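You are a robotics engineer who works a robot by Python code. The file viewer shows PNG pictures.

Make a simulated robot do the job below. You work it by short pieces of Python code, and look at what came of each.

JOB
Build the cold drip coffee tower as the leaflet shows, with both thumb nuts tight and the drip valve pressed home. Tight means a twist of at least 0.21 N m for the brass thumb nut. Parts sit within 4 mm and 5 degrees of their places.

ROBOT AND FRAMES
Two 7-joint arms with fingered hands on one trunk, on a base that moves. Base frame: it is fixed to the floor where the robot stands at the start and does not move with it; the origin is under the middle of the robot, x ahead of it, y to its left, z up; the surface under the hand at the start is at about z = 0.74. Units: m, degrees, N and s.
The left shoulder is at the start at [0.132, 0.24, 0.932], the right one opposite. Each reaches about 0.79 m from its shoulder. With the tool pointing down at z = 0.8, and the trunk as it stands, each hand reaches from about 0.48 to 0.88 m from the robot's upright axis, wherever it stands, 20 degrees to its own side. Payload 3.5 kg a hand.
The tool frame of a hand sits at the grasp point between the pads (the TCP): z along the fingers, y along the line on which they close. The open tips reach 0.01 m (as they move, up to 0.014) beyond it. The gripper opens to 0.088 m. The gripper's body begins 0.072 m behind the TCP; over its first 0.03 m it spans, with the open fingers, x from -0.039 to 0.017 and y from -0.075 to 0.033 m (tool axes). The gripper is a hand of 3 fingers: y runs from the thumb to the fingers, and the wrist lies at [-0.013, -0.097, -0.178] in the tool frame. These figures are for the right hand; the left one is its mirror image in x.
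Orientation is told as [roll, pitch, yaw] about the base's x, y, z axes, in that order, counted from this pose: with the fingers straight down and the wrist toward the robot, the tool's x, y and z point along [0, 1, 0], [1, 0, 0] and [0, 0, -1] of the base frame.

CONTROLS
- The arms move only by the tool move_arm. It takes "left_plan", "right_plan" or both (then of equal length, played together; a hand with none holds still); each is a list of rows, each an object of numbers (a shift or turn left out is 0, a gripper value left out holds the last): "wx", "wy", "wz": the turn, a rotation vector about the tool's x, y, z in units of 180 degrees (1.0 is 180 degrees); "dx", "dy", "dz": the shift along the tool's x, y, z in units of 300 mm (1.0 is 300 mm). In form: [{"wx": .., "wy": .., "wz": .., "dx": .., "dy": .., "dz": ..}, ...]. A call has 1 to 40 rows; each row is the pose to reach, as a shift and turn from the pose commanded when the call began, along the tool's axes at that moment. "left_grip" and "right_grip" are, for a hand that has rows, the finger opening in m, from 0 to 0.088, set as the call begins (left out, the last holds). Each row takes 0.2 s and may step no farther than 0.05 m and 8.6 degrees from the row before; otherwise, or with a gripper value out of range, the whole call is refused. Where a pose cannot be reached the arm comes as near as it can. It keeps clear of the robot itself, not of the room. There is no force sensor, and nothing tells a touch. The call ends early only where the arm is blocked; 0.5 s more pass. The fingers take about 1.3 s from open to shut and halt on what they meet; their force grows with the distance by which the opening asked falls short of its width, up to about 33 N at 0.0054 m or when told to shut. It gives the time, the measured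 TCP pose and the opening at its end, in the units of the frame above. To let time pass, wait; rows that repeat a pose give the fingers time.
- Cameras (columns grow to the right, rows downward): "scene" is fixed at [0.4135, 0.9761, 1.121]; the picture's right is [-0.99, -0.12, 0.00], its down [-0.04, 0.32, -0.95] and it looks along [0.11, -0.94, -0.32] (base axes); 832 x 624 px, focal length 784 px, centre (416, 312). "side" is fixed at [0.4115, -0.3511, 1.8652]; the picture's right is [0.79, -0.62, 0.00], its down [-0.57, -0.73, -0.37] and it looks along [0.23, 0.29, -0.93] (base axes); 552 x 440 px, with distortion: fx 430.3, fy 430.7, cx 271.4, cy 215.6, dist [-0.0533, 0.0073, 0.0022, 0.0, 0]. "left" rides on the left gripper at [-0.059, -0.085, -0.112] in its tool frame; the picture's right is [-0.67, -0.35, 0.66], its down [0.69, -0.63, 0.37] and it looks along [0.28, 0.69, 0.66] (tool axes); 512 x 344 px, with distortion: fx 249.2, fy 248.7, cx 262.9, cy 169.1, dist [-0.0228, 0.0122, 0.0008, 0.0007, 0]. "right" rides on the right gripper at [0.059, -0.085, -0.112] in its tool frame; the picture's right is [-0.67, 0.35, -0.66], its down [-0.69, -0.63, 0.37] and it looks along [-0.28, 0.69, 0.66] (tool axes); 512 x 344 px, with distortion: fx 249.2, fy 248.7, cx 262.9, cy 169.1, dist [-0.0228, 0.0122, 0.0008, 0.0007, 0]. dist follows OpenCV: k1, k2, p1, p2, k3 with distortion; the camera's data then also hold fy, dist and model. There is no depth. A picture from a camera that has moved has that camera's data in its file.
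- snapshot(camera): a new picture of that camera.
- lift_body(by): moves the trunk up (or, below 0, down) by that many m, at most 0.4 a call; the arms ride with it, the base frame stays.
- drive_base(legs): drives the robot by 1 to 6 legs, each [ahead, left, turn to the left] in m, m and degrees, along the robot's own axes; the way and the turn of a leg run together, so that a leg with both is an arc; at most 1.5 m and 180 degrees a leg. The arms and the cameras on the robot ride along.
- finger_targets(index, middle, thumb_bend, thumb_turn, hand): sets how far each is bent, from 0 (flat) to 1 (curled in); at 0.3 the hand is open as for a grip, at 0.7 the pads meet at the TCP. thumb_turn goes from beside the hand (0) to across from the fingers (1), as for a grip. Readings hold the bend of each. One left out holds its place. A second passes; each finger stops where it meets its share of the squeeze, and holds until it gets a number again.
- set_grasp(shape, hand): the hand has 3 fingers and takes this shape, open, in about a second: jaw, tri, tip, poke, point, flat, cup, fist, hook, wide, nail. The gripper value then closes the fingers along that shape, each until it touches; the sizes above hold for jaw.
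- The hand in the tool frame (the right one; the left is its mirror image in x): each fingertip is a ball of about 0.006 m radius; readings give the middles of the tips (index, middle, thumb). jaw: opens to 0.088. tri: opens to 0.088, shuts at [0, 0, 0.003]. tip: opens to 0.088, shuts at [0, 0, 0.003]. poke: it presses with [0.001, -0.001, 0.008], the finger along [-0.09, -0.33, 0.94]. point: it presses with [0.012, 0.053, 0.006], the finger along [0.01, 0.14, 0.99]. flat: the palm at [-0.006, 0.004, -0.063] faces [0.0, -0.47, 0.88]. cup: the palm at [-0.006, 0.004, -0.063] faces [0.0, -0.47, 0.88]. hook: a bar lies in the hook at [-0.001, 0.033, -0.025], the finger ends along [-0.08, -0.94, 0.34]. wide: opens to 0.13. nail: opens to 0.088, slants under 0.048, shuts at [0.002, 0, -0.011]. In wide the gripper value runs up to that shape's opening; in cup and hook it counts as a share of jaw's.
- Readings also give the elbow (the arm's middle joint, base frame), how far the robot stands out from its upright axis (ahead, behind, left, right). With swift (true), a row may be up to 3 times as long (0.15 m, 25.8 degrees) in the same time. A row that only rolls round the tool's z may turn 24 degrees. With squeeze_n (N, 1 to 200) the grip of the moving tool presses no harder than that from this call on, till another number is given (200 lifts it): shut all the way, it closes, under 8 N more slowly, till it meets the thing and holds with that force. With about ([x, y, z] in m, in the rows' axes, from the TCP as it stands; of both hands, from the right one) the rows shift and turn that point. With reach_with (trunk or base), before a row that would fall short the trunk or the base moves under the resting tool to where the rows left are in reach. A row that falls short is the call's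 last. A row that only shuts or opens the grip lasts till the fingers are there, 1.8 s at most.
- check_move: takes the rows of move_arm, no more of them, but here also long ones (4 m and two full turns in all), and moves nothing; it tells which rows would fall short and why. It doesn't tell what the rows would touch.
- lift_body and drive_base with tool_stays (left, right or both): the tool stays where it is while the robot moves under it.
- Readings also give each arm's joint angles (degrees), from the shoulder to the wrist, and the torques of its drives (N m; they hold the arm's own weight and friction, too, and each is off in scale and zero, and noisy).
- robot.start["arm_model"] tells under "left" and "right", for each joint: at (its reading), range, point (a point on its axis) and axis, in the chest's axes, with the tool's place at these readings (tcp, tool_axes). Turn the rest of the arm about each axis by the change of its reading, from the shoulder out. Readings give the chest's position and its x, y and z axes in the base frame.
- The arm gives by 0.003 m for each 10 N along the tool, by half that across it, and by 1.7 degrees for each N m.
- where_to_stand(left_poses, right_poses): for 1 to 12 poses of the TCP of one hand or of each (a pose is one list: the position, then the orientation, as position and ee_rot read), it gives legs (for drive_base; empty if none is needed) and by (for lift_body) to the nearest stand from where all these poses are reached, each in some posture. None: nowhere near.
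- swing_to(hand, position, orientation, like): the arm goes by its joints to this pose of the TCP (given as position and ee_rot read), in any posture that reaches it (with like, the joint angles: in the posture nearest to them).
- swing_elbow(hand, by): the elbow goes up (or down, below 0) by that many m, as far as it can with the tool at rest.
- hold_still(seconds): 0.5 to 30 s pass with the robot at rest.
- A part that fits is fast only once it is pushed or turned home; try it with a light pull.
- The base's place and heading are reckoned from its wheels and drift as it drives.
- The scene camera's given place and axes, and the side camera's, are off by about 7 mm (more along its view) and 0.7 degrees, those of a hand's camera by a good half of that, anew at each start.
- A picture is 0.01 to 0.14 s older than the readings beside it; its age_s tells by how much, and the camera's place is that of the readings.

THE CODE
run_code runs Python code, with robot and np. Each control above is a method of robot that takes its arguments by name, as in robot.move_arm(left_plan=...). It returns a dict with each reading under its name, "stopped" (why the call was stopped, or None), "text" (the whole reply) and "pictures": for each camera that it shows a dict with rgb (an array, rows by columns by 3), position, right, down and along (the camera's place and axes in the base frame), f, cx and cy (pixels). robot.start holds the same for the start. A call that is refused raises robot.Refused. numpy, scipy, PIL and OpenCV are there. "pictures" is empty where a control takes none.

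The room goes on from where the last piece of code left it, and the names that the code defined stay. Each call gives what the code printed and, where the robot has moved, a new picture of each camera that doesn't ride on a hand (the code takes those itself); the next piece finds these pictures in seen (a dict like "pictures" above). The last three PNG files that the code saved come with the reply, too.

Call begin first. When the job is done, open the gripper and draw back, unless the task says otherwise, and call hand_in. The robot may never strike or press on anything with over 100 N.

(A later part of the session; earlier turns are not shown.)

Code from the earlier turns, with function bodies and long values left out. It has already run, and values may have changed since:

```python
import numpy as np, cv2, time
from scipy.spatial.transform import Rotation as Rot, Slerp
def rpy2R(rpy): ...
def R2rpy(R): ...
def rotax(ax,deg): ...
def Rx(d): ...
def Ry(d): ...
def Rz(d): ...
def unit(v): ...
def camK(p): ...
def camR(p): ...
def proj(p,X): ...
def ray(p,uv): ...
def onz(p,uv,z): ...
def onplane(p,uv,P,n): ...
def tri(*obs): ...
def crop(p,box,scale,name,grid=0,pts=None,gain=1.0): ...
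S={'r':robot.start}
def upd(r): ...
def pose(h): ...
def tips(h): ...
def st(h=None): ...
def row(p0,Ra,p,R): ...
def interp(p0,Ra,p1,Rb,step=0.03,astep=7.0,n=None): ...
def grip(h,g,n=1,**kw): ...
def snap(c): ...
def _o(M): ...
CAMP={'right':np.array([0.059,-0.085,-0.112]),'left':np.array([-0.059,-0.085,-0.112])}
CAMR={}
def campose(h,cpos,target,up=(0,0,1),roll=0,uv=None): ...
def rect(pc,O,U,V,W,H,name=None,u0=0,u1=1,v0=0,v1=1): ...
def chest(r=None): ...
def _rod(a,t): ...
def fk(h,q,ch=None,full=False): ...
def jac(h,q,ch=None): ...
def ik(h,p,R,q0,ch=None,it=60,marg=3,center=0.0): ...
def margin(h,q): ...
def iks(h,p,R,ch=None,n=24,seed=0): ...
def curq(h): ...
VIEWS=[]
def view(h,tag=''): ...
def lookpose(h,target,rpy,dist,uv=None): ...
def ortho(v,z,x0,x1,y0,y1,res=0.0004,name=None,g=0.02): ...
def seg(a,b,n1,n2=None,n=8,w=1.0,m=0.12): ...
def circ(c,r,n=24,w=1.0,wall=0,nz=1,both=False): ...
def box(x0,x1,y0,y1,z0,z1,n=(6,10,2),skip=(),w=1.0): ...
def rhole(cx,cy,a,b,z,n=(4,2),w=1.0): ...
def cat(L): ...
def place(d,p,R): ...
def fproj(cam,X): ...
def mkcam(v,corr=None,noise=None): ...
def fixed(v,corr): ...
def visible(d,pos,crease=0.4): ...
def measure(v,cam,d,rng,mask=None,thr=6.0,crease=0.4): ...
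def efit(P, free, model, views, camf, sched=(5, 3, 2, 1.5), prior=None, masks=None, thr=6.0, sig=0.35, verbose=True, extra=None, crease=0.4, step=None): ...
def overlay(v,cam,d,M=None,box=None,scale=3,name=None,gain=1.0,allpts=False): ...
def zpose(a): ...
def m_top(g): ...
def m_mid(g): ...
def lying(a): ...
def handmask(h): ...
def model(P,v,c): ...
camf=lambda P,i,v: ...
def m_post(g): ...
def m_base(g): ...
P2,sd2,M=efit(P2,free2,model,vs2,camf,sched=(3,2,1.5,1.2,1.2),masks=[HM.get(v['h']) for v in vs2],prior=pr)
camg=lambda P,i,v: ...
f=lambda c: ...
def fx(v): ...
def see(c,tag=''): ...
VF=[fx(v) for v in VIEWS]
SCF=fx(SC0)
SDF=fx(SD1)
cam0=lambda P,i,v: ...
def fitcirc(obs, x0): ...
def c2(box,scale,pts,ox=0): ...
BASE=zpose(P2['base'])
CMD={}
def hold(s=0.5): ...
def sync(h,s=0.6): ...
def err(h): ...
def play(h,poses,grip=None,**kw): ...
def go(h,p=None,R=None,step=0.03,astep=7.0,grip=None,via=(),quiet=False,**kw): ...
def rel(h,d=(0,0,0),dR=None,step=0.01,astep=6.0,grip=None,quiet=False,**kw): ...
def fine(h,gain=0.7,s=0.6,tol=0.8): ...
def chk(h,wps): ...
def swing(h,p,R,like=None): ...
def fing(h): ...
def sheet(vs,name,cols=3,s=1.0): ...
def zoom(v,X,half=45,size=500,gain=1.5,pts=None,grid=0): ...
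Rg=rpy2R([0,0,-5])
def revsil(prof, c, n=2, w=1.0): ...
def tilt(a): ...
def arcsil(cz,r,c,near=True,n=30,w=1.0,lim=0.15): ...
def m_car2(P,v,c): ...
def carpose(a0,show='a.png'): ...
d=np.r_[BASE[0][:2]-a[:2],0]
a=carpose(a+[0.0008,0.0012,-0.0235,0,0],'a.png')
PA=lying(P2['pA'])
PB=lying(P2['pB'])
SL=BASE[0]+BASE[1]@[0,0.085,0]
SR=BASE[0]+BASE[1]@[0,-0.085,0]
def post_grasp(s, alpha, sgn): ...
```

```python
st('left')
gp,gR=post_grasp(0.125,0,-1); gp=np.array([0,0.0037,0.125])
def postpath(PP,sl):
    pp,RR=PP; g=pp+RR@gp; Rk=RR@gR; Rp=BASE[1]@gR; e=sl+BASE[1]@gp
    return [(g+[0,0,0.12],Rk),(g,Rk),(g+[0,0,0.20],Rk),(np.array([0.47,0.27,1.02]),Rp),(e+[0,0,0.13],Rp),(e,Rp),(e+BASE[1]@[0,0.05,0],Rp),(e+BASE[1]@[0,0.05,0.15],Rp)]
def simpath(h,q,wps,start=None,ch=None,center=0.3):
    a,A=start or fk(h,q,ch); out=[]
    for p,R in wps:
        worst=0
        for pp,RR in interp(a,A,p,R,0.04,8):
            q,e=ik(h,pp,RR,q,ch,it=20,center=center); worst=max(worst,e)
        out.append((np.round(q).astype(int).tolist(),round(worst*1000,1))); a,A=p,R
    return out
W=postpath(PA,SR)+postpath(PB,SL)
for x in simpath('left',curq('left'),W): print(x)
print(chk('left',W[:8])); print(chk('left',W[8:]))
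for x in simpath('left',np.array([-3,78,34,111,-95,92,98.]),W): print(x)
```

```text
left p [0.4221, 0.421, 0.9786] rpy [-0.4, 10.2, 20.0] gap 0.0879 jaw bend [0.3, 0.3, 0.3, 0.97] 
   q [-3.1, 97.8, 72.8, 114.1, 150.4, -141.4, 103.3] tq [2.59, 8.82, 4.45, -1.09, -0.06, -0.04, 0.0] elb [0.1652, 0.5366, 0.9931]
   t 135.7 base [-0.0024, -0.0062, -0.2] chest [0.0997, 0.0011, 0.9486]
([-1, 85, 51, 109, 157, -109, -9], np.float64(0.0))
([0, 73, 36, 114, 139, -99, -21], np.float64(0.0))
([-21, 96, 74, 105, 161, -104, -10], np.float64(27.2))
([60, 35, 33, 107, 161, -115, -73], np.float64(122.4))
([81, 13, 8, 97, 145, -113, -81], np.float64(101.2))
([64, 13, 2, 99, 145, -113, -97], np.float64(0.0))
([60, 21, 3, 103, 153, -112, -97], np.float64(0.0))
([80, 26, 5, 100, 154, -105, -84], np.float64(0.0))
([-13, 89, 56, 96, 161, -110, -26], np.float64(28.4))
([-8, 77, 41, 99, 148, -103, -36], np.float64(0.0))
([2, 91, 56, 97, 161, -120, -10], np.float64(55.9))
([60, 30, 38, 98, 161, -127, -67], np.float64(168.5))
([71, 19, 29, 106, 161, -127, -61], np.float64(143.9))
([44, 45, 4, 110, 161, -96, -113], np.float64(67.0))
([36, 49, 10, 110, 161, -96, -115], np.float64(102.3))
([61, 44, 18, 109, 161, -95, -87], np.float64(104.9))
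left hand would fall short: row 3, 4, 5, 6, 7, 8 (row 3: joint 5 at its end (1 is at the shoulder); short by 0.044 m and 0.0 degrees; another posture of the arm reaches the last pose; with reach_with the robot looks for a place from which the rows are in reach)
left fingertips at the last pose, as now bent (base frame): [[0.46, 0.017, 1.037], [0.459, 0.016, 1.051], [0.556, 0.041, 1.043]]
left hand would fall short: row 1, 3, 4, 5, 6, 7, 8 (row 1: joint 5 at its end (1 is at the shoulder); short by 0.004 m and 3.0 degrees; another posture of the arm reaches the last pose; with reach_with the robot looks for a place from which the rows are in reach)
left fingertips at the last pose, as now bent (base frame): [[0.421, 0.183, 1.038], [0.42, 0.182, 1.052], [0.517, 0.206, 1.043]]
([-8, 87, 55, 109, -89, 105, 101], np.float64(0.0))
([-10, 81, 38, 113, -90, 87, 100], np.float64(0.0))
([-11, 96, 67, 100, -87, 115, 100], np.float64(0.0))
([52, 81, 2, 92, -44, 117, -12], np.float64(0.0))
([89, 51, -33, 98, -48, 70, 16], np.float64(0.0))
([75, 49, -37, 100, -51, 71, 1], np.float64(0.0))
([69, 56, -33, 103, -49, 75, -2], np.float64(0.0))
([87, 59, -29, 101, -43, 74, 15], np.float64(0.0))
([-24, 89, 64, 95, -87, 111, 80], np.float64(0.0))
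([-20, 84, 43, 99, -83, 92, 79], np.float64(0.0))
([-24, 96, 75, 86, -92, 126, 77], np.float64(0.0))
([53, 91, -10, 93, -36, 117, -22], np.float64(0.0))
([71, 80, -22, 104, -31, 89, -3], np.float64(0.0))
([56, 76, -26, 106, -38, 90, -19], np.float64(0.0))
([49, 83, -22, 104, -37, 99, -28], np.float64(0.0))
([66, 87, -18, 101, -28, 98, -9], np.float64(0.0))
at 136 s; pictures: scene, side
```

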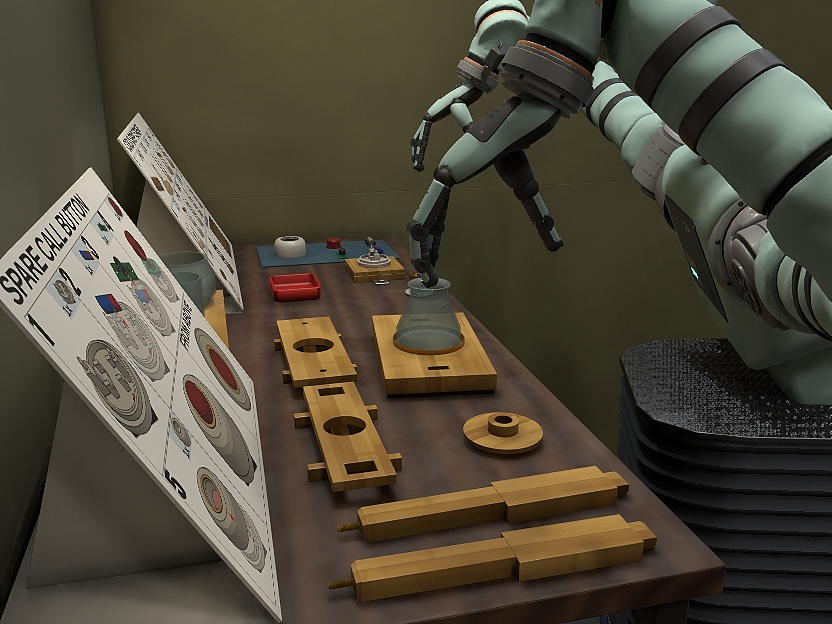

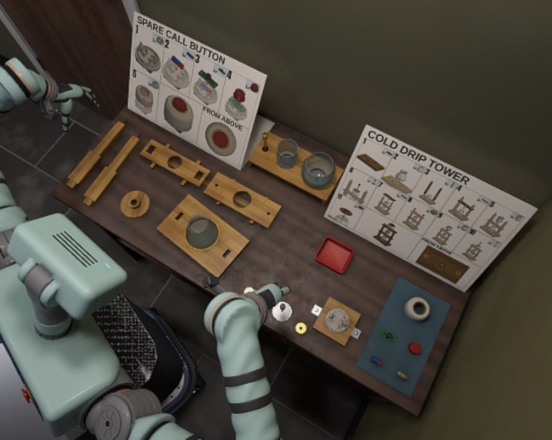

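```python
CL0=tri((SCF,(91,167)),(SDF,(800/3,227/3)))[0]; CL1=tri((SCF,(282,622)),(SDF,(385/3,322/3)))[0]; CL2=onz(SDF,(722/3,508/3),0.745); print(CL0,CL1,CL2)
CLn=unit(np.cross(CL0-CL2,CL1-CL2)); print(CLn)
def sweep(h,q0,q1,n=10):
    for t in np.linspace(0,1,n+1):
        q=q0+(q1-q0)*t; p,R,pts,_=fk(h,q,None,True); print(round(t,1),p,'elbow',pts[3],'dist leaflet',round(float((p-CL2)@CLn),3))
Rk=PA[1]@gR
p1=np.array([0.33,0.52,1.02])
q0,e0=ik('left',p1,rpy2R([0,10,20]),curq('left')); q1,e1=ik('left',p1,Rk,np.array([-8,87,55,109,-89,105,101.]),center=0.5); print(q0,e0,q1,e1)
sweep('left',q0,q1)
```

```text
[0.842  0.2161 1.0036] [0.557  0.5577 0.744 ] [0.7048 0.1655 0.745 ]
[-0.815  -0.306   0.4921]
[ -22.3482   86.9097  100.6635  104.906   161.     -161.       96.2347] 0.024212753540368254 [ -49.9987   89.9529  108.6181   79.7826 -108.0907  153.3629   56.3136] 0.00010261895499295422
0.0 [0.3411 0.5315 1.0133] elbow [0.1024 0.5399 0.9704] dist leaflet 0.317
0.1 [0.3933 0.5357 1.0389] elbow [0.1003 0.5392 0.9753] dist leaflet 0.285
0.2 [0.4491 0.5709 1.0996] elbow [0.0985 0.5384 0.9802] dist leaflet 0.259
0.3 [0.4747 0.6082 1.1885] elbow [0.0969 0.5376 0.9852] dist leaflet 0.27
0.4 [0.4685 0.608  1.2764] elbow [0.0957 0.5367 0.9901] dist leaflet 0.319
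0.5 [0.4549 0.5599 1.3229] elbow [0.0948 0.5358 0.9951] dist leaflet 0.367
0.6 [0.4534 0.495  1.3016] elbow [0.0941 0.5349 1.    ] dist leaflet 0.378
0.7 [0.456  0.4584 1.2209] elbow [0.0938 0.5339 1.0049] dist leaflet 0.347
0.8 [0.4378 0.4679 1.1209] elbow [0.0937 0.5329 1.0097] dist leaflet 0.31
0.9 [0.3882 0.5011 1.047 ] elbow [0.0939 0.5318 1.0145] dist leaflet 0.304
1.0 [0.33   0.52   1.0199] elbow [0.0944 0.5308 1.0192] dist leaflet 0.332
at 136 s; pictures: none, as the robot has not moved
```

```python
go('left',[0.38,0.47,0.99],rpy2R([0,5,10]))
q1,e1=ik('left',np.array([0.38,0.46,0.99]),Rk,np.array([-8,87,55,109,-89,105,101.]),center=0.5); print(q1,e1)
swing('left',[0.38,0.46,0.99],Rk,like=q1); hold(); st('left'); print(err('left'))
print(chk('left',W[:8])); print(chk('left',W[8:]))
```

```text
[-23.1759  93.5531  86.0648  90.4915 -98.3215 136.4948  81.4421] 3.051258317229033e-05
left p [0.3796, 0.4606, 0.9894] rpy [-0.2, 0.0, -66.9] gap 0.0879 jaw bend [0.3, 0.3, 0.3, 0.97] 
   q [-22.2, 92.8, 85.1, 91.6, -98.3, 136.5, 81.9] tq [1.21, 7.8, 4.47, 0.0, 0.28, 0.12, -0.02] elb [0.1302, 0.5385, 0.9867]
   t 142.3 base [-0.0024, -0.0062, -0.2] chest [0.0987, -0.0002, 0.9492]
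(array([-0.4,  0.6, -0.6]), array([-0.08,  0.18, -0.04]))
every row is in reach
left fingertips at the last pose, as now bent (base frame): [[0.462, 0.019, 1.037], [0.461, 0.018, 1.051], [0.558, 0.043, 1.042]]
every row is in reach
left fingertips at the last pose, as now bent (base frame): [[0.422, 0.184, 1.037], [0.422, 0.183, 1.051], [0.518, 0.209, 1.042]]
at 142 s; pictures: scene, side
```

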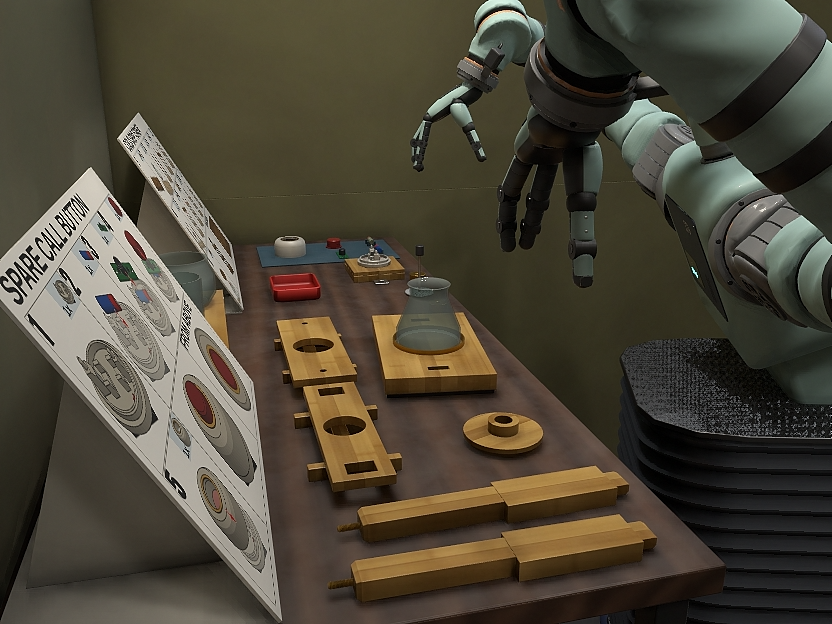

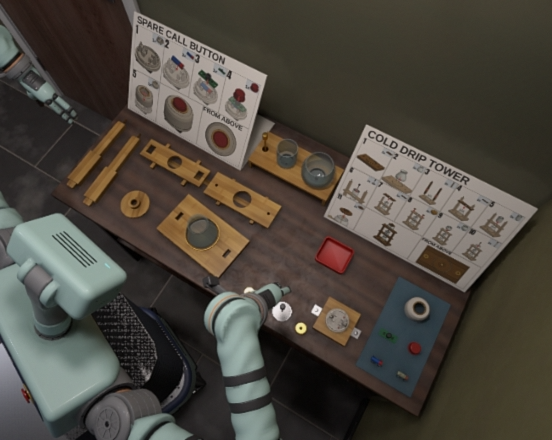

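```python
GP=P2['gp'].copy(); GP[:]=[0.0398,0.0175,0.104,0.0258,0.018,0.229,0.0237,0.0098,0.016]
g,Rk=W[1]
go('left',g+[0,0,0.10],Rk,grip=0.05,squeeze_n=200); go('left',g+[0,0,0.025],Rk,step=0.015); fine('left')
v=see('left'); s=see('scene')
def m_pl(P,v,c): return place(m_post(GP),*lying(P['a']))
m_pl.static=True
Q,sdq,M=efit(dict(a=P2['pA']),dict(a=[0.002,0.002,0.001,0.01]),m_pl,[v],cam0,sched=(3,2,1.5)); print((Q['a']-P2['pA'])*1000)
sheet([overlay(v,mkcam(v),m_pl(Q,0,0),box=(0,0,512,344),scale=2),zoom(s,g,80,600,pts=tips('left'))],'a.png')
```

```text
fine [ 1.4  1.7 -1.1] [-0.08  0.18 -0.04] -> [-2.  -0.6  2.1] [-0.08  0.18 -0.04]
n 75 med|r| 0.105 inl 1.0
[ 1.5378  0.0459  0.0188 -0.0717]
at 147 s; pictures: scene, side, a.png
```

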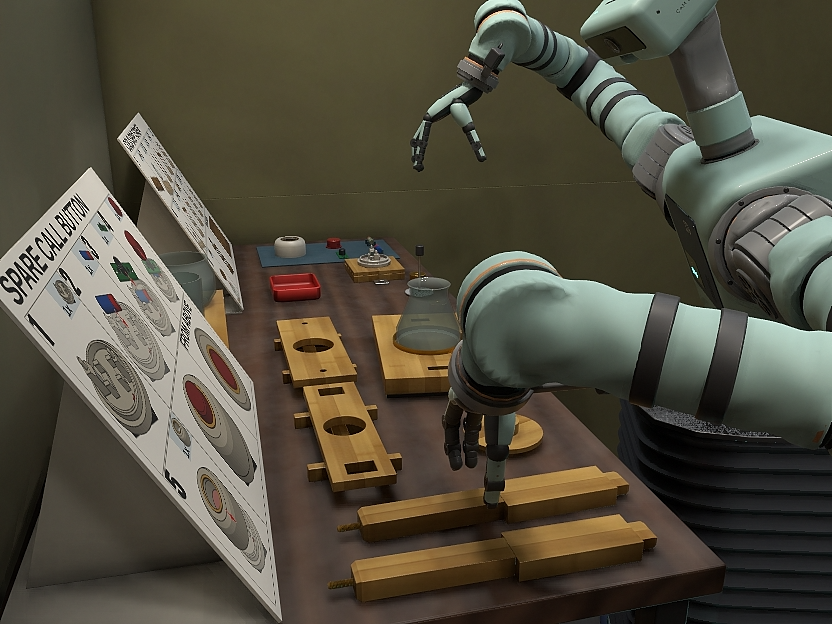

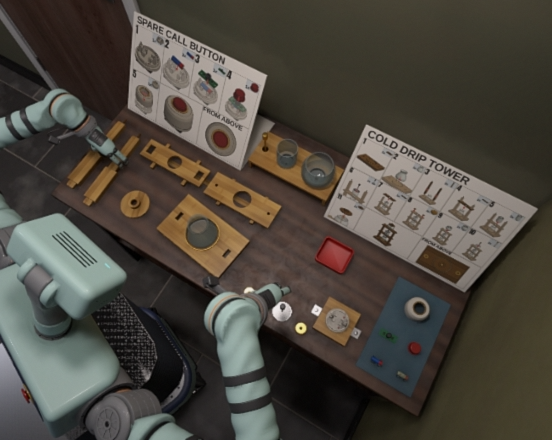

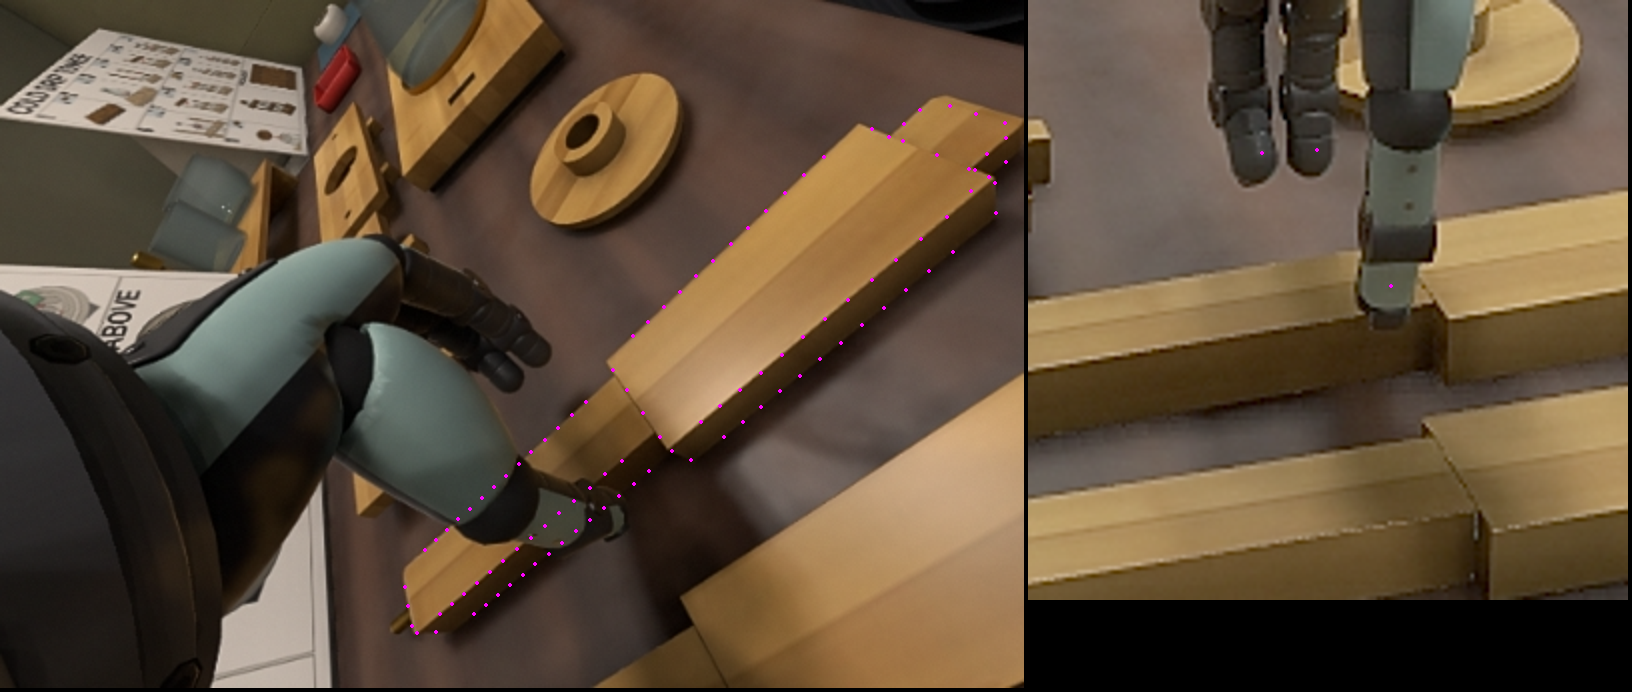

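```python
for h in ['left','right']:
    D=np.array([x['R'].T@(x['position']-x['P']) for x in VIEWS if x['h']==h]); print(h,D.mean(0)*1000,D.std(0)*1000)
    CAMR[h]=_o(sum(x['R'].T@camR(x) for x in VIEWS if x['h']==h))
    print(np.std([np.degrees(Rot.from_matrix(x['R'].T@camR(x)@CAMR[h].T).as_rotvec()) for x in VIEWS if x['h']==h],0))
def campose_tcp(x):
    R=camR(x)@CAMR[x['h']].T; return x['position']-R@CAMP[x['h']],R
print('cam-derived err',(campose_tcp(VIEWS[-1])[0]-CMD['left'][0])*1000,err('left'))
def m_pl2(P,v,c): return place(m_post(P['g']),*lying(P['a']))
m_pl2.static=True
g0=GP.copy(); g0[8]=0.0185
vs_=[v,SCF,VF[17],VF[18]]
PP=dict(a=Q['a'],g=g0); fr=dict(a=[0.002,0.002,0.001,0.01],g=[.001,0.0005,.002,.001,0,.003,.001,0.0005,.002])
for i in range(4): PP[f'n#{i}']=np.zeros(6); fr[f'n#{i}']=[0.0005]*3+[0.0015]*3
Q2,sdq,M=efit(PP,fr,m_pl2,vs_,cam0,sched=(2,1.5,1.2),crease=1.0); print(Q2['a'],Q2['g']*1000,sdq['g']*1000)
sheet([overlay(v,cam0(Q2,0,v),m_pl2(Q2,0,0),box=(400,30,512,130),scale=7),overlay(SCF,cam0(Q2,1,SCF),m_pl2(Q2,0,0),box=(570,450,640,520),scale=9,gain=1.4)],'a.png')
# stud
pp,RR=lying(Q2['a']); 
for uv in c2((310,450),4.5,[(122,355),(222,340),(160,336),(163,362)]): print(RR.T@(onplane(SCF,uv,pp,RR[:,0])-pp)*1000)
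```

```text
left [ -59.2533  -84.9126 -112.2036] [1.1087 0.4958 0.9047]
[0.0563 0.0786 0.0565]
right [  59.1673  -85.1213 -111.9446] [0.8226 1.1195 0.8726]
[0.0687 0.0726 0.0926]
cam-derived err [ 0.8483 -1.0901  0.6767] (array([-2. , -0.6,  2.1]), array([-0.08,  0.18, -0.04]))
n 282 med|r| 0.078 inl 0.97
[0.3117 0.3528 0.7486 0.4042] [ 39.8055  17.3344 104.4305  25.9598  18.     229.0762  23.8211   9.67    18.3374] [0.1694 0.2117 0.3209 0.1967 0.     0.5922 0.2904 0.3644 0.2986]
[ -0.      -0.0326 247.325 ]
[ -0.      -0.3586 228.591 ]
[ -0.       2.6819 240.1736]
[  0.      -2.9799 239.7469]
at 147 s; pictures: a.png
```

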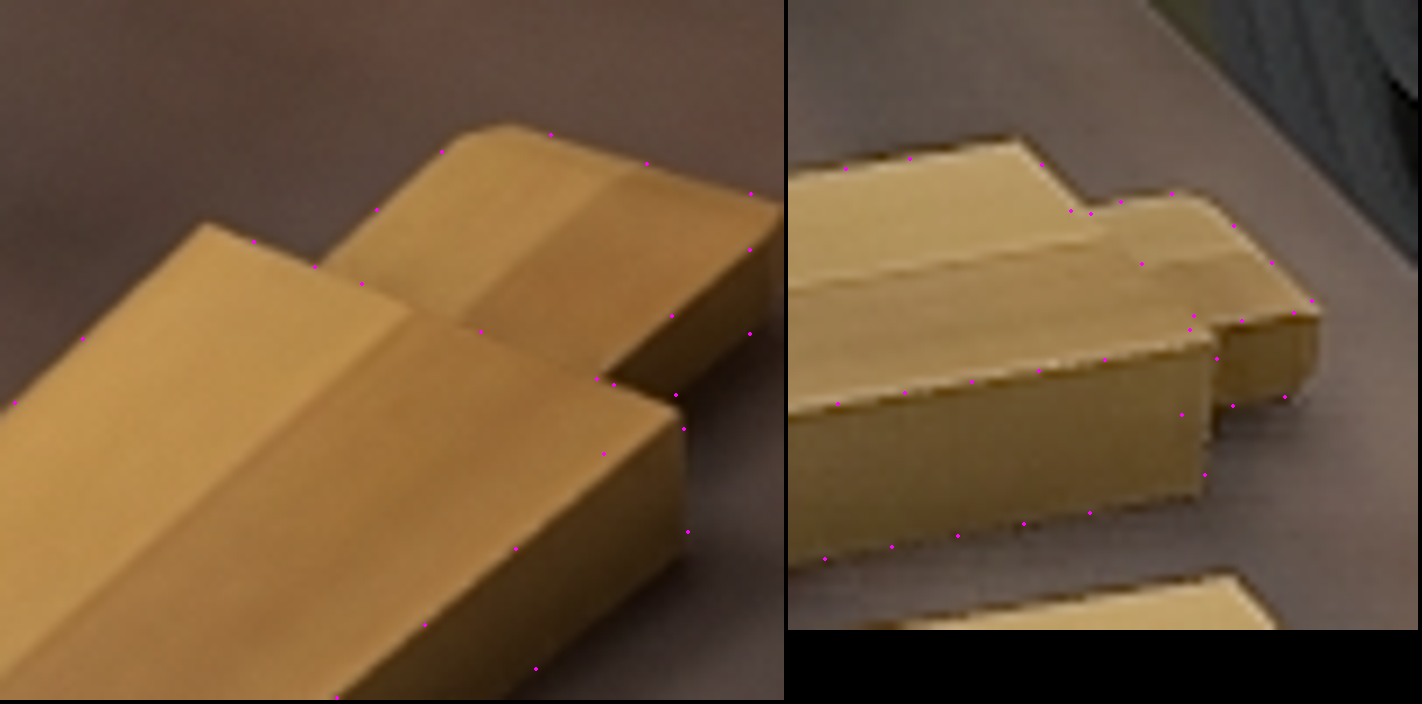

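```python
GP=Q2['g'].copy(); GP[1]=0.0175
def est(h):
    x=view(h); VIEWS.pop(); pc,Rc=campose_tcp(x); p,R=pose(h)
    Rm=Rot.from_rotvec(0.5*Rot.from_matrix(R@Rc.T).as_rotvec()).as_matrix()@Rc
    return 0.8*pc+0.2*p,Rm,fx(x)
def ferr(h):
    p,R,_=est(h); return np.round((p-CMD[h][0])*1000,1),np.round(np.degrees(Rot.from_matrix(R@CMD[h][1].T).as_rotvec()),2)
def fine(h,gain=0.8,s=0.6,tol=0.8):
    hold(s); e,ea=ferr(h); p,R=CMD[h]
    if np.linalg.norm(e)>tol or np.linalg.norm(ea)>0.25:
        CMD[h]=(p+gain*e/1000,Rot.from_rotvec(np.radians(gain*ea)).as_matrix()@R); go(h,p,R,quiet=True); hold(s)
        print('  fine',e,ea,'->',*ferr(h))
    else: print('  fine ok',e,ea)
PA=lying(Q2['a']); W=postpath(PA,SR); g,Rk=W[1]
go('left',g+[0,0,0.02],Rk); fine('left')
go('left',g,Rk,step=0.006,grip=0.04); hold(0.6); print(ferr('left'))
grip('left',0.03,n=3,squeeze_n=10); fing('left')
grip('left',0.018,n=5,squeeze_n=22); hold(); fing('left'); print(ferr('left'))
v=see('left'); s=see('scene')
sheet([crop(v,None,2,None),zoom(s,g,80,600,pts=tips('left'))],'a.png')
```

```text
fine [-0.3 -2.6  0.8] [-0.11  0.15 -0.14] -> [-0.2  1.6  0.4] [ 0.15 -0.1   0.17]
(array([-0.4,  1.7,  0.5]), array([ 0.15, -0.05,  0.19]))
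  gap 0.0288 bend [0.56, 0.56, 0.58, 1.0] tips [[-0.0052, 0.0206, 0.003], [0.0092, 0.0205, 0.0032], [0.0002, -0.0206, 0.0032]]
  gap 0.0214 bend [0.6, 0.6, 0.61, 1.0] tips [[-0.0036, 0.0175, 0.003], [0.0103, 0.0173, 0.0034], [-0.0001, -0.0164, 0.002]]
(array([-0.5,  1.7,  0.2]), array([ 0.14, -0.04,  0.18]))
at 155 s; pictures: scene, side, a.png
```

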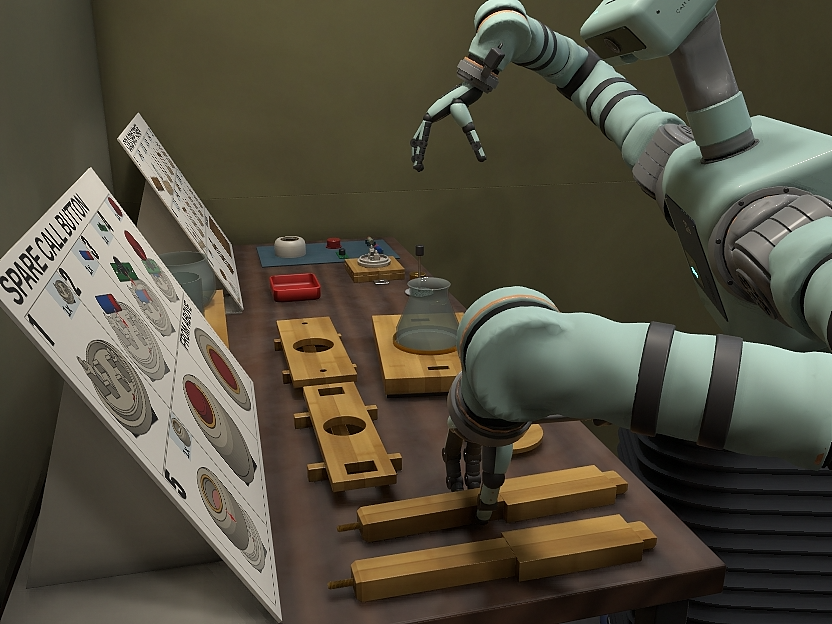

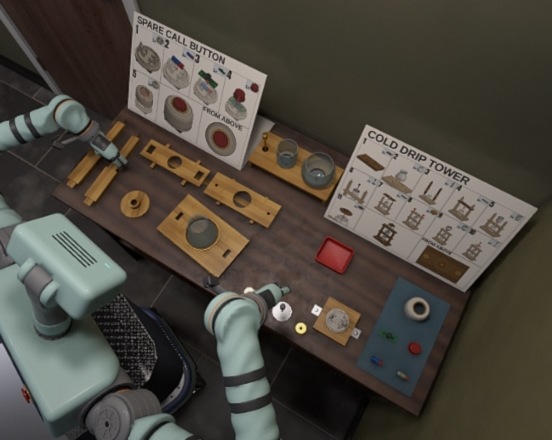

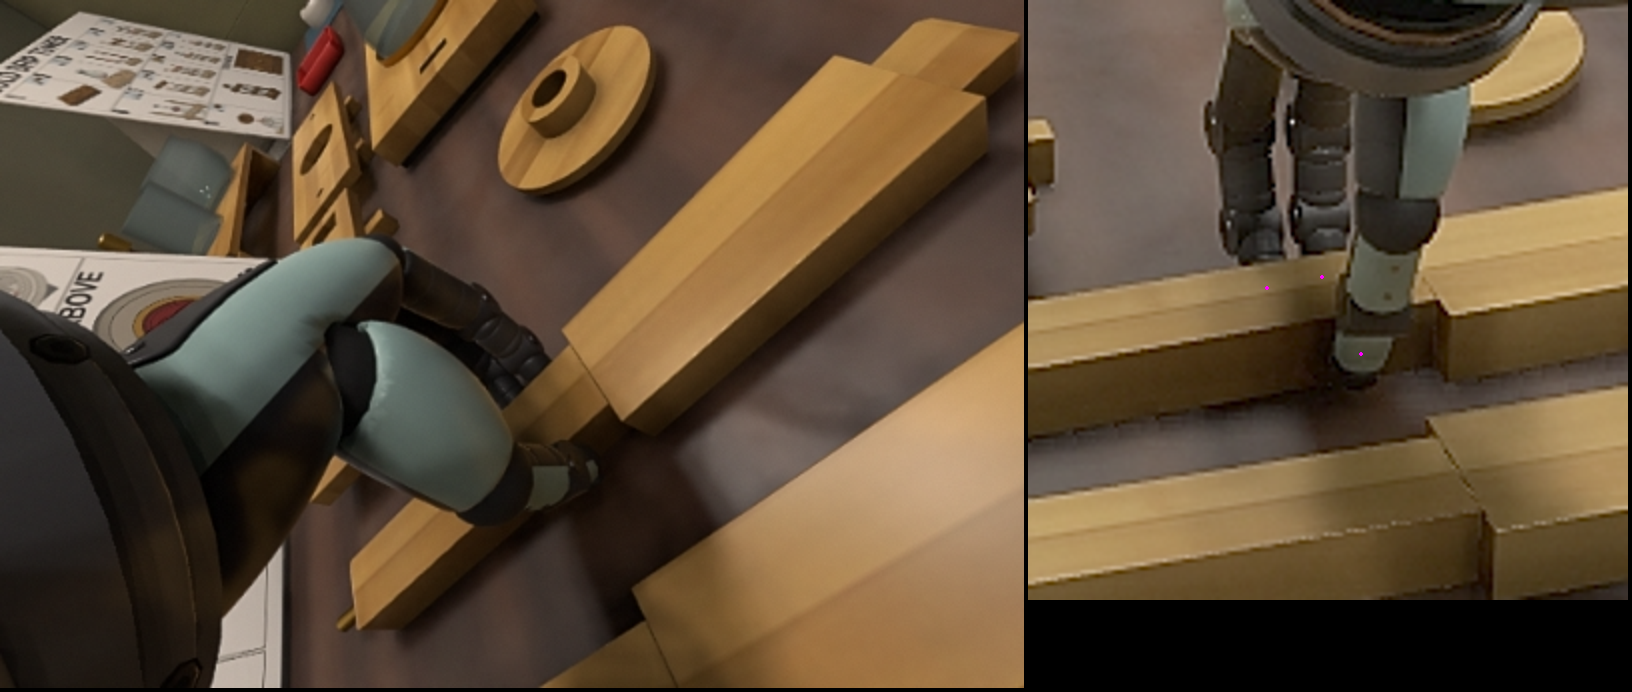

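```python
def six(p0,R0_,a): return p0+np.array(a[:3]),Rot.from_rotvec(a[3:6]).as_matrix()@R0_
def fit6(shape,p0,R0_,views,sched=(6,4,3,2,1.5,1.2),sg=(0.004,0.06),masks=None,crease=0.7,thr=5,extra=None,noise=False,verbose=True):
    def mod(P,v,c):
        p,R=six(p0,R0_,P['a']); d=shape(R.T@(c-p)) if callable(shape) else shape
        d=place(d,p,R)
        return d if extra is None else cat([d,extra])
    mod.static=not callable(shape)
    PP=dict(a=np.zeros(6)); fr=dict(a=[sg[0]]*3+[sg[1]]*3 if len(sg)==2 else sg)
    if noise:
        for i,v in enumerate(views):
            PP[f'n#{i}']=np.zeros(6); fr[f'n#{i}']=[0.0008]*3+[0.002]*3 if v['h'] in('left','right') else [0.0001]*3+[0.0002]*3
    Q,sd,M=efit(PP,fr,mod,views,cam0,sched=sched,masks=masks,crease=crease,thr=thr,verbose=verbose)
    p,R=six(p0,R0_,Q['a'])
    S['fit']=dict(Q=Q,sd=sd,mod=mod,views=views)
    return p,R
def showfit(name='a.png',boxes=None,scales=None,gain=1.3,cols=3):
    F=S['fit']; ims=[]
    for i,v in enumerate(F['views']):
        cam=cam0(F['Q'],i,v); ims.append(overlay(v,cam,F['mod'](F['Q'],v,cam[0]),box=boxes[i] if boxes else None,scale=scales[i] if scales else 2,gain=gain))
    sheet(ims,name,cols)
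def rv(R): return np.round(np.degrees(Rot.from_matrix(R).as_rotvec()),2)
def polymask(poly,s=2,shape=(344,512)):
    m=np.zeros(shape,np.uint8); cv2.fillPoly(m,[(np.array(poly)/s).round().astype(np.int32)],1); return cv2.dilate(m,np.ones((5,5)))>0
MLp=polymask([(0,280),(130,360),(270,255),(350,232),(400,238),(490,282),(555,365),(480,400),(515,440),(570,436),(603,462),(595,490),(490,530),(335,450),(225,620),(215,688),(0,688)])
POST=m_post(GP)
rel('left',[0,0,0.04],step=0.008); hold(0.6); fing('left')
pe,Re,v=est('left'); s=see('scene')
pp,RR=fit6(POST,PA[0]+[0,0,0.04],PA[1],[v],masks=[MLp]); print(pp,rv(RR@PA[1].T),S['fit']['sd']['a']*1000)
print('in tool',Re.T@(pp-pe)*1000,rv(Re.T@RR@gR))
showfit()
```

```text
gap 0.0215 bend [0.61, 0.6, 0.61, 1.0] tips [[-0.0036, 0.0175, 0.003], [0.0091, 0.0167, 0.0028], [-0.0001, -0.0164, 0.002]]
n 80 med|r| 0.077 inl 0.94
[0.3132 0.351  0.7801] [ 2.   -3.01  0.22] [0.1266 0.2218 0.2855 5.3908 3.5498 2.1042]
in tool [-124.5555    0.9056   11.9288] [ 0.55  3.45 -0.  ]
at 156 s; pictures: scene, side, a.png
```

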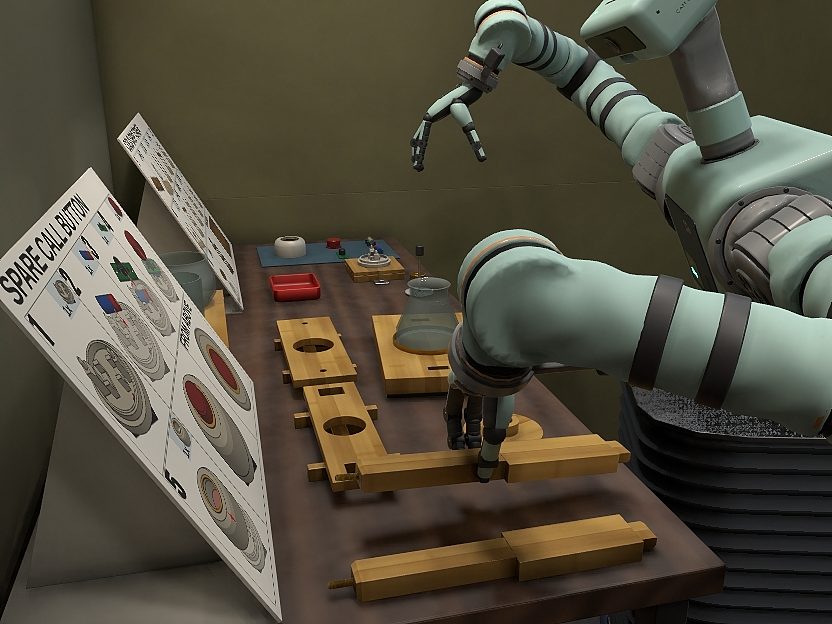

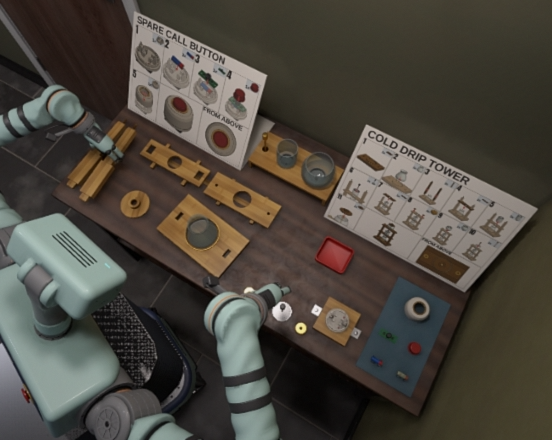

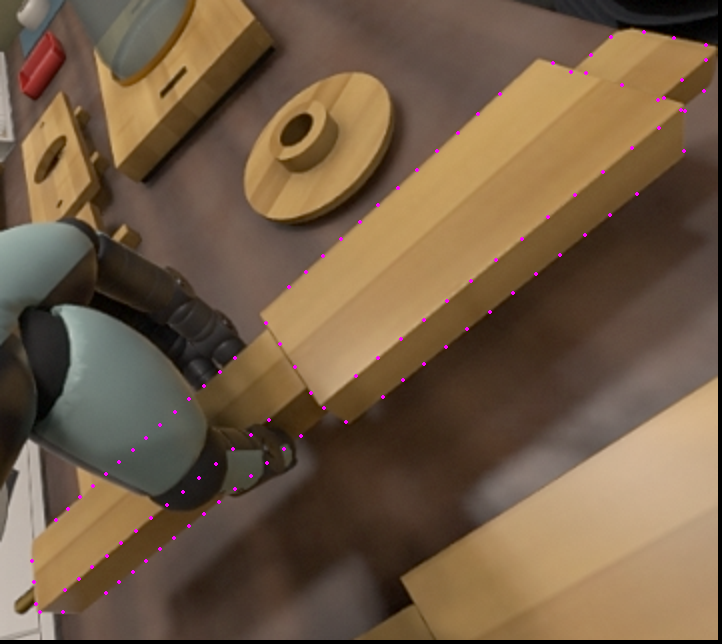

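```python
go('left',*W[2],step=0.02)
go('left',*W[3],step=0.02,astep=5); fing('left')
go('left',*W[4],step=0.02); hold(1.0); fing('left'); st('left')
def postpose(T,sched=(8,6,4,3,2,1.5,1.2)):
    pe,Re,v=est('left')
    pp,RR=fit6(POST,pe+Re@T[0],Re@T[1],[v],masks=[MLp],sched=sched)
    T=(Re.T@(pp-pe),Re.T@RR); print('post',pp,'rot vs base',rv(BASE[1].T@RR),'in tool',T[0]*1000,rv(T[1]@gR))
    return pp,RR,T
TP=(np.array([-0.1246,0.0009,0.007]),Ry(1.5)@gR.T)
pp,RR,TP=postpose(TP); showfit()
```

```text
gap 0.0205 bend [0.61, 0.6, 0.61, 1.0] tips [[-0.0055, 0.0158, 0.0026], [0.0089, 0.0182, 0.0028], [0.0013, -0.0159, 0.0019]]
  gap 0.0205 bend [0.61, 0.6, 0.61, 1.0] tips [[-0.0055, 0.0158, 0.0026], [0.0091, 0.0174, 0.0027], [-0.0004, -0.0164, 0.0028]]
left p [0.5198, -0.0174, 1.0202] rpy [89.9, 0.1, -166.3] gap 0.0205 jaw bend [0.61, 0.6, 0.61, 1.0] 
   q [86.9, 49.0, -28.5, 98.9, -53.0, 71.6, 19.3] tq [13.46, 4.77, 5.25, 1.39, 0.53, -0.19, -0.06] elb [0.4177, 0.3725, 0.8848]
   t 168.7 base [-0.0024, -0.0062, -0.2] chest [0.0979, -0.0009, 0.9503]
n 61 med|r| 0.082 inl 0.89
post [ 0.5245 -0.0246  0.8957] rot vs base [-1.62 -0.97  1.52] in tool [-125.1234   -1.9936    8.0158] [1.3  1.74 0.94]
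at 169 s; pictures: scene, side, a.png
```

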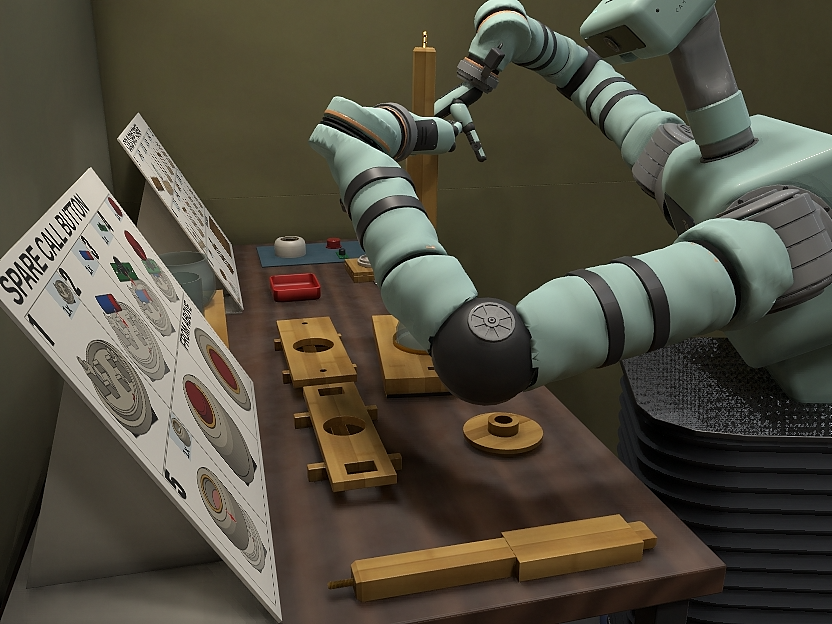

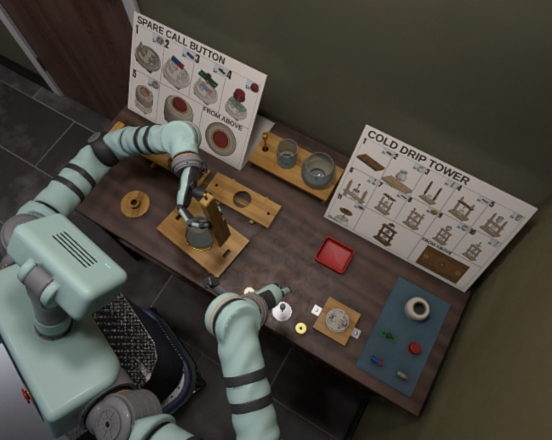

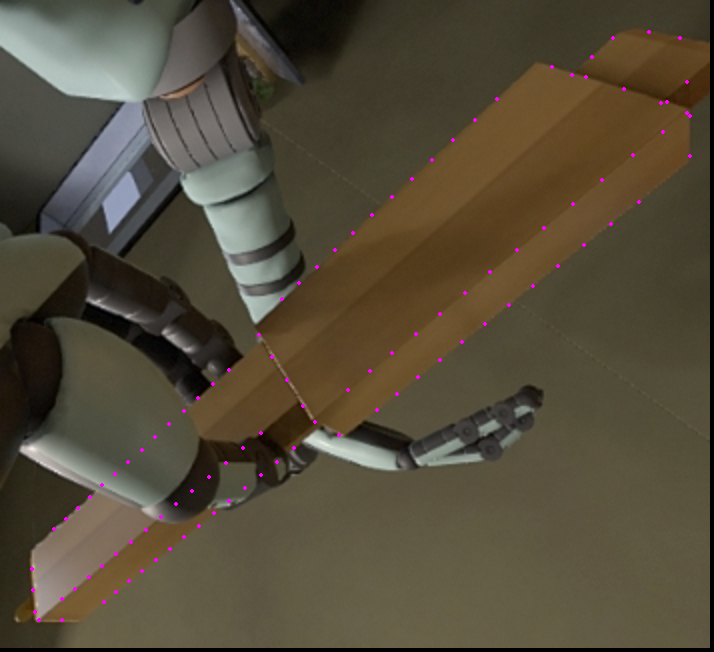

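```python
upd(robot.swing_elbow(hand='left',by=0.09)); st('left'); print(err('left'))
for rpy,uv in [([35,10,0],(110,120)),([30,0,10],(100,120)),([40,0,-10],(90,110)),([25,-10,0],(100,150))]:
    p,R=lookpose('right',SR+[0,0,0.02],rpy,0.21,uv); print(rpy,'tcp',p,'cam',p+R@CAMP['right'],'tips',p+R@[0,.055,0.005],p+R@[0,-.055,0.005],chk('right',[(p,R)])[:60])
```

```text
left p [0.5198, -0.0173, 1.0196] rpy [89.9, 0.4, -166.3] gap 0.0205 jaw bend [0.61, 0.6, 0.61, 1.0] 
   q [105.4, 64.8, -59.5, 100.1, -18.9, 63.0, -3.0] tq [13.7, 3.64, 6.52, -0.12, 0.56, 0.11, -0.05] elb [0.4051, 0.4085, 0.9788]
   t 169.9 base [-0.0024, -0.0062, -0.2] chest [0.1014, 0.0006, 0.9457]
(array([-1.1, -1.2, -2.6]), array([ 0.19, -0.37,  0.19]))
[35, 10, 0] tcp [ 0.4988 -0.1418  0.7823] cam [ 0.4369 -0.1578  0.9207] tips [ 0.5523 -0.139   0.7687] [ 0.444  -0.139   0.7878] every row is in reach
right fingertips at the last pose, as 
[30, 0, 10] tcp [ 0.5266 -0.1473  0.7884] cam [ 0.4437 -0.1669  0.9149] tips [ 0.5803 -0.1353  0.7841] [ 0.472  -0.1544  0.7841] every row is in reach
right fingertips at the last pose, as 
[40, 0, -10] tcp [ 0.4826 -0.1444  0.7596] cam [ 0.3942 -0.156   0.8833] tips [ 0.5373 -0.1508  0.7558] [ 0.429  -0.1317  0.7558] right hand would fall short: row 1 (row 1: joint 4 at its en
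[25, -10, 0] tcp [ 0.5119 -0.1371  0.8129] cam [ 0.4062 -0.131   0.9226] tips [ 0.5668 -0.135   0.818 ] [ 0.4585 -0.135   0.7989] every row is in reach
right fingertips at the last pose, as
at 170 s; pictures: scene, side
```

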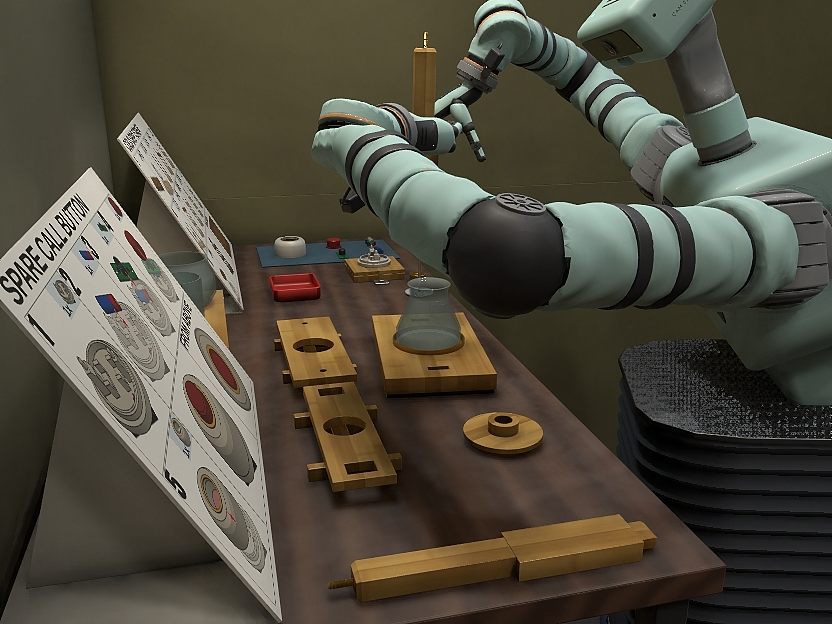

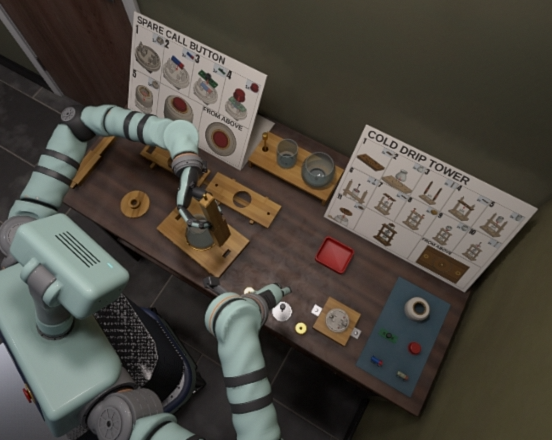

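```python
p,R=lookpose('right',SR+[0,0,0.035],[25,-10,0],0.24,(110,150)); print(p)
p[2]=max(p[2],0.85); go('right',p,R,step=0.02)
def toolfor(pt,Rt,T):
    R=Rt@T[1].T; return pt-R@T[0],R
def moveobj(h,pp,RR,pt,Rt,step=0.01,astep=3):
    # move the hand so that the held thing goes from (pp,RR) to (pt,Rt)
    p,R=CMD[h]; dR=Rt@RR.T; return go(h,pt+dR@(p-pp),dR@R,step=step,astep=astep,quiet=True)
hold(); pp,RR,TP=postpose(TP,(4,3,2,1.5,1.2))
moveobj('left',pp,RR,SR+[0,0,0.11],BASE[1]); rel('left',[0,0,-0.08],step=0.01); hold(0.8); st('left')
pp,RR,TP=postpose(TP,(4,3,2,1.5,1.2)); print('vs slot',BASE[1].T@(pp-SR)*1000)
vr=see('right'); vl=S['fit']['views'][0]
BASEM=place(m_base(P2['gb']),*BASE); d=cat([BASEM,place(POST,pp,RR)])
sheet([overlay(x,mkcam(x),d,box=(0,0,512,344),scale=1.65,gain=1.3) for x in(vl,vr)],'a.png')
```

```text
[ 0.4906 -0.1481  0.8471]
!! t 4, 5 at its end (1 is at the shoulder); short by 0.019 m and 4.0 degrees)
right joints allow a turn about the tool's z of: [330.0, -30.0]
trunk travel left (down, up): [-0.05, 0.405]
robot x, y, heading: [-0.0024, -0.0062, -0.2]
stands out: [0.626, 0.247, 0.475, 0.521]
chest position: [0.0994, -0.0007, 0.9488]
chest axes: [[0.9088, 0.0, -0.4171], [0.0001, 1.0, 0.0002], [0.4171, -0.0002, 0.9088]]
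Traceback (most recent call last):
  File "code42", line 3, in <module>
    p[2]=max(p[2],0.85); go('right',p,R,step=0.02)
                         ~~^^^^^^^^^^^^^^^^^^^^^^^
RuntimeError: move ended early
at 173 s; pictures: scene, side
```

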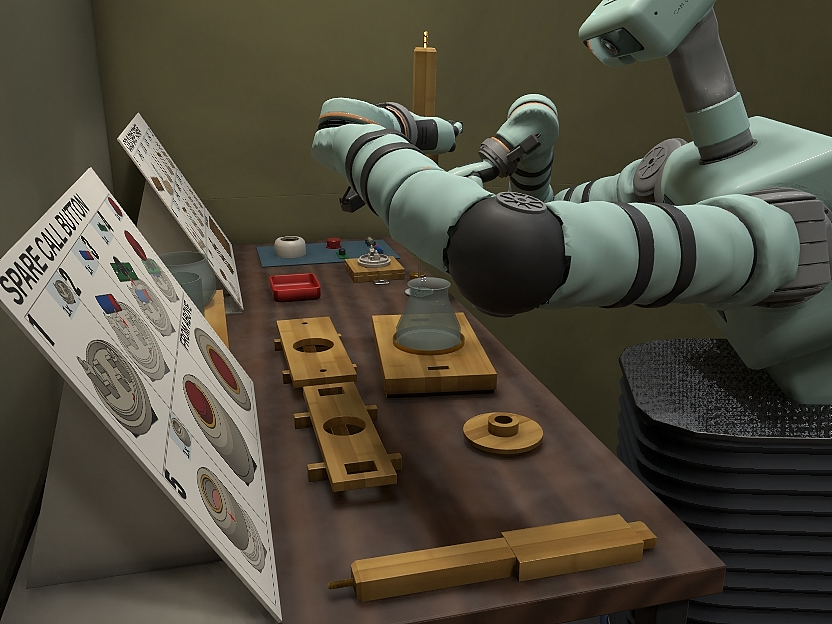

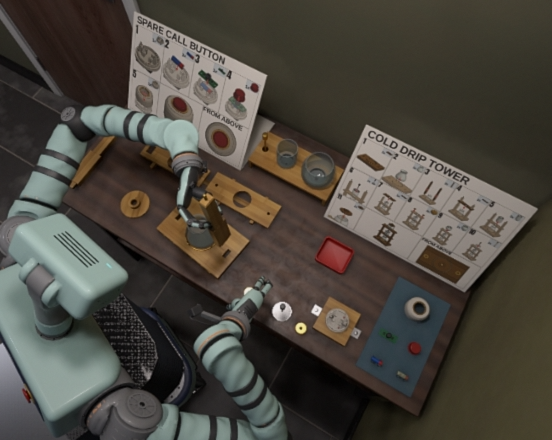

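```python
st('right')
def go(h,p=None,R=None,step=0.03,astep=7.0,grip=None,via=(),quiet=False,check=True,**kw):
    a,A=CMD[h]; P=[]; wps=[]
    for q,Q in list(via)+[(p,R)]:
        q=a if q is None else np.array(q,float); Q=A if Q is None else Q
        P+=interp(a,A,q,Q,step,astep); wps+=interp(a,A,q,Q,0.5,60); a,A=q,Q
    if check and (len(P)>2):
        t=chk(h,P if len(P)<=40 else wps)
        if 'every row' not in t: print(t); raise RuntimeError('not in reach')
    r=play(h,P,grip=grip,**kw); e,ea=err(h)
    if not quiet and (np.linalg.norm(e)>4 or np.linalg.norm(ea)>1): print('  off by',e,ea)
    return r
def toolfor(pt,Rt,T):
    R=Rt@T[1].T; return pt-R@T[0],R
def moveobj(h,pp,RR,pt,Rt,step=0.01,astep=3):
    p,R=CMD[h]; dR=Rt@RR.T; return go(h,pt+dR@(p-pp),dR@R,step=step,astep=astep,quiet=True)
hold(); pp,RR,TP=postpose(TP,(4,3,2,1.5,1.2))
moveobj('left',pp,RR,SR+[0,0,0.11],BASE[1]); rel('left',[0,0,-0.078],step=0.01); hold(0.8); st('left')
pp,RR,TP=postpose(TP,(4,3,2,1.5,1.2)); print('vs slot',BASE[1].T@(pp-SR)*1000)
vr=see('right'); vl=S['fit']['views'][0]
BASEM=place(m_base(P2['gb']),*BASE); d=cat([BASEM,place(POST,pp,RR)])
sheet([overlay(x,mkcam(x),d,box=(0,0,512,344),scale=1.65,gain=1.3) for x in(vl,vr)],'a.png')
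```

```text
right p [0.4935, -0.1566, 0.8665] rpy [23.0, -6.7, -0.9] gap 0.0829 jaw bend [0.3, 0.3, 0.33, 0.98] 
   q [61.6, 57.6, -2.9, 144.5, -163.9, 125.5, -148.6] tq [8.63, 6.72, 3.31, -0.22, -0.27, -0.35, 0.03] elb [0.3394, -0.4467, 0.8257]
   t 173.3 base [-0.0024, -0.0062, -0.2] chest [0.0998, -0.0007, 0.9485]
n 62 med|r| 0.118 inl 0.87
post [ 0.5186 -0.0296  0.8955] rot vs base [-3.06  2.34  0.91] in tool [-125.3288    6.038    11.3831] [ 0.69  3.14 -2.75]
left p [0.5192, -0.0146, 0.926] rpy [86.9, 2.4, -167.4] gap 0.0209 jaw bend [0.61, 0.61, 0.61, 1.0] 
   q [96.8, 63.3, -62.7, 101.7, -25.2, 64.1, -10.7] tq [13.07, 4.53, 6.21, 0.4, 0.65, 0.14, -0.07] elb [0.4019, 0.4136, 0.9385]
   t 177.7 base [-0.0024, -0.0062, -0.2] chest [0.0999, -0.0007, 0.9485]
n 65 med|r| 0.154 inl 1.0
post [ 0.5284 -0.0162  0.8003] rot vs base [ 0.12 -3.31  0.01] in tool [-125.0299   -2.254    10.1844] [0.9  2.89 0.88]
vs slot [ 7.2517  1.8149 33.0864]
at 178 s; pictures: scene, side, a.png
```

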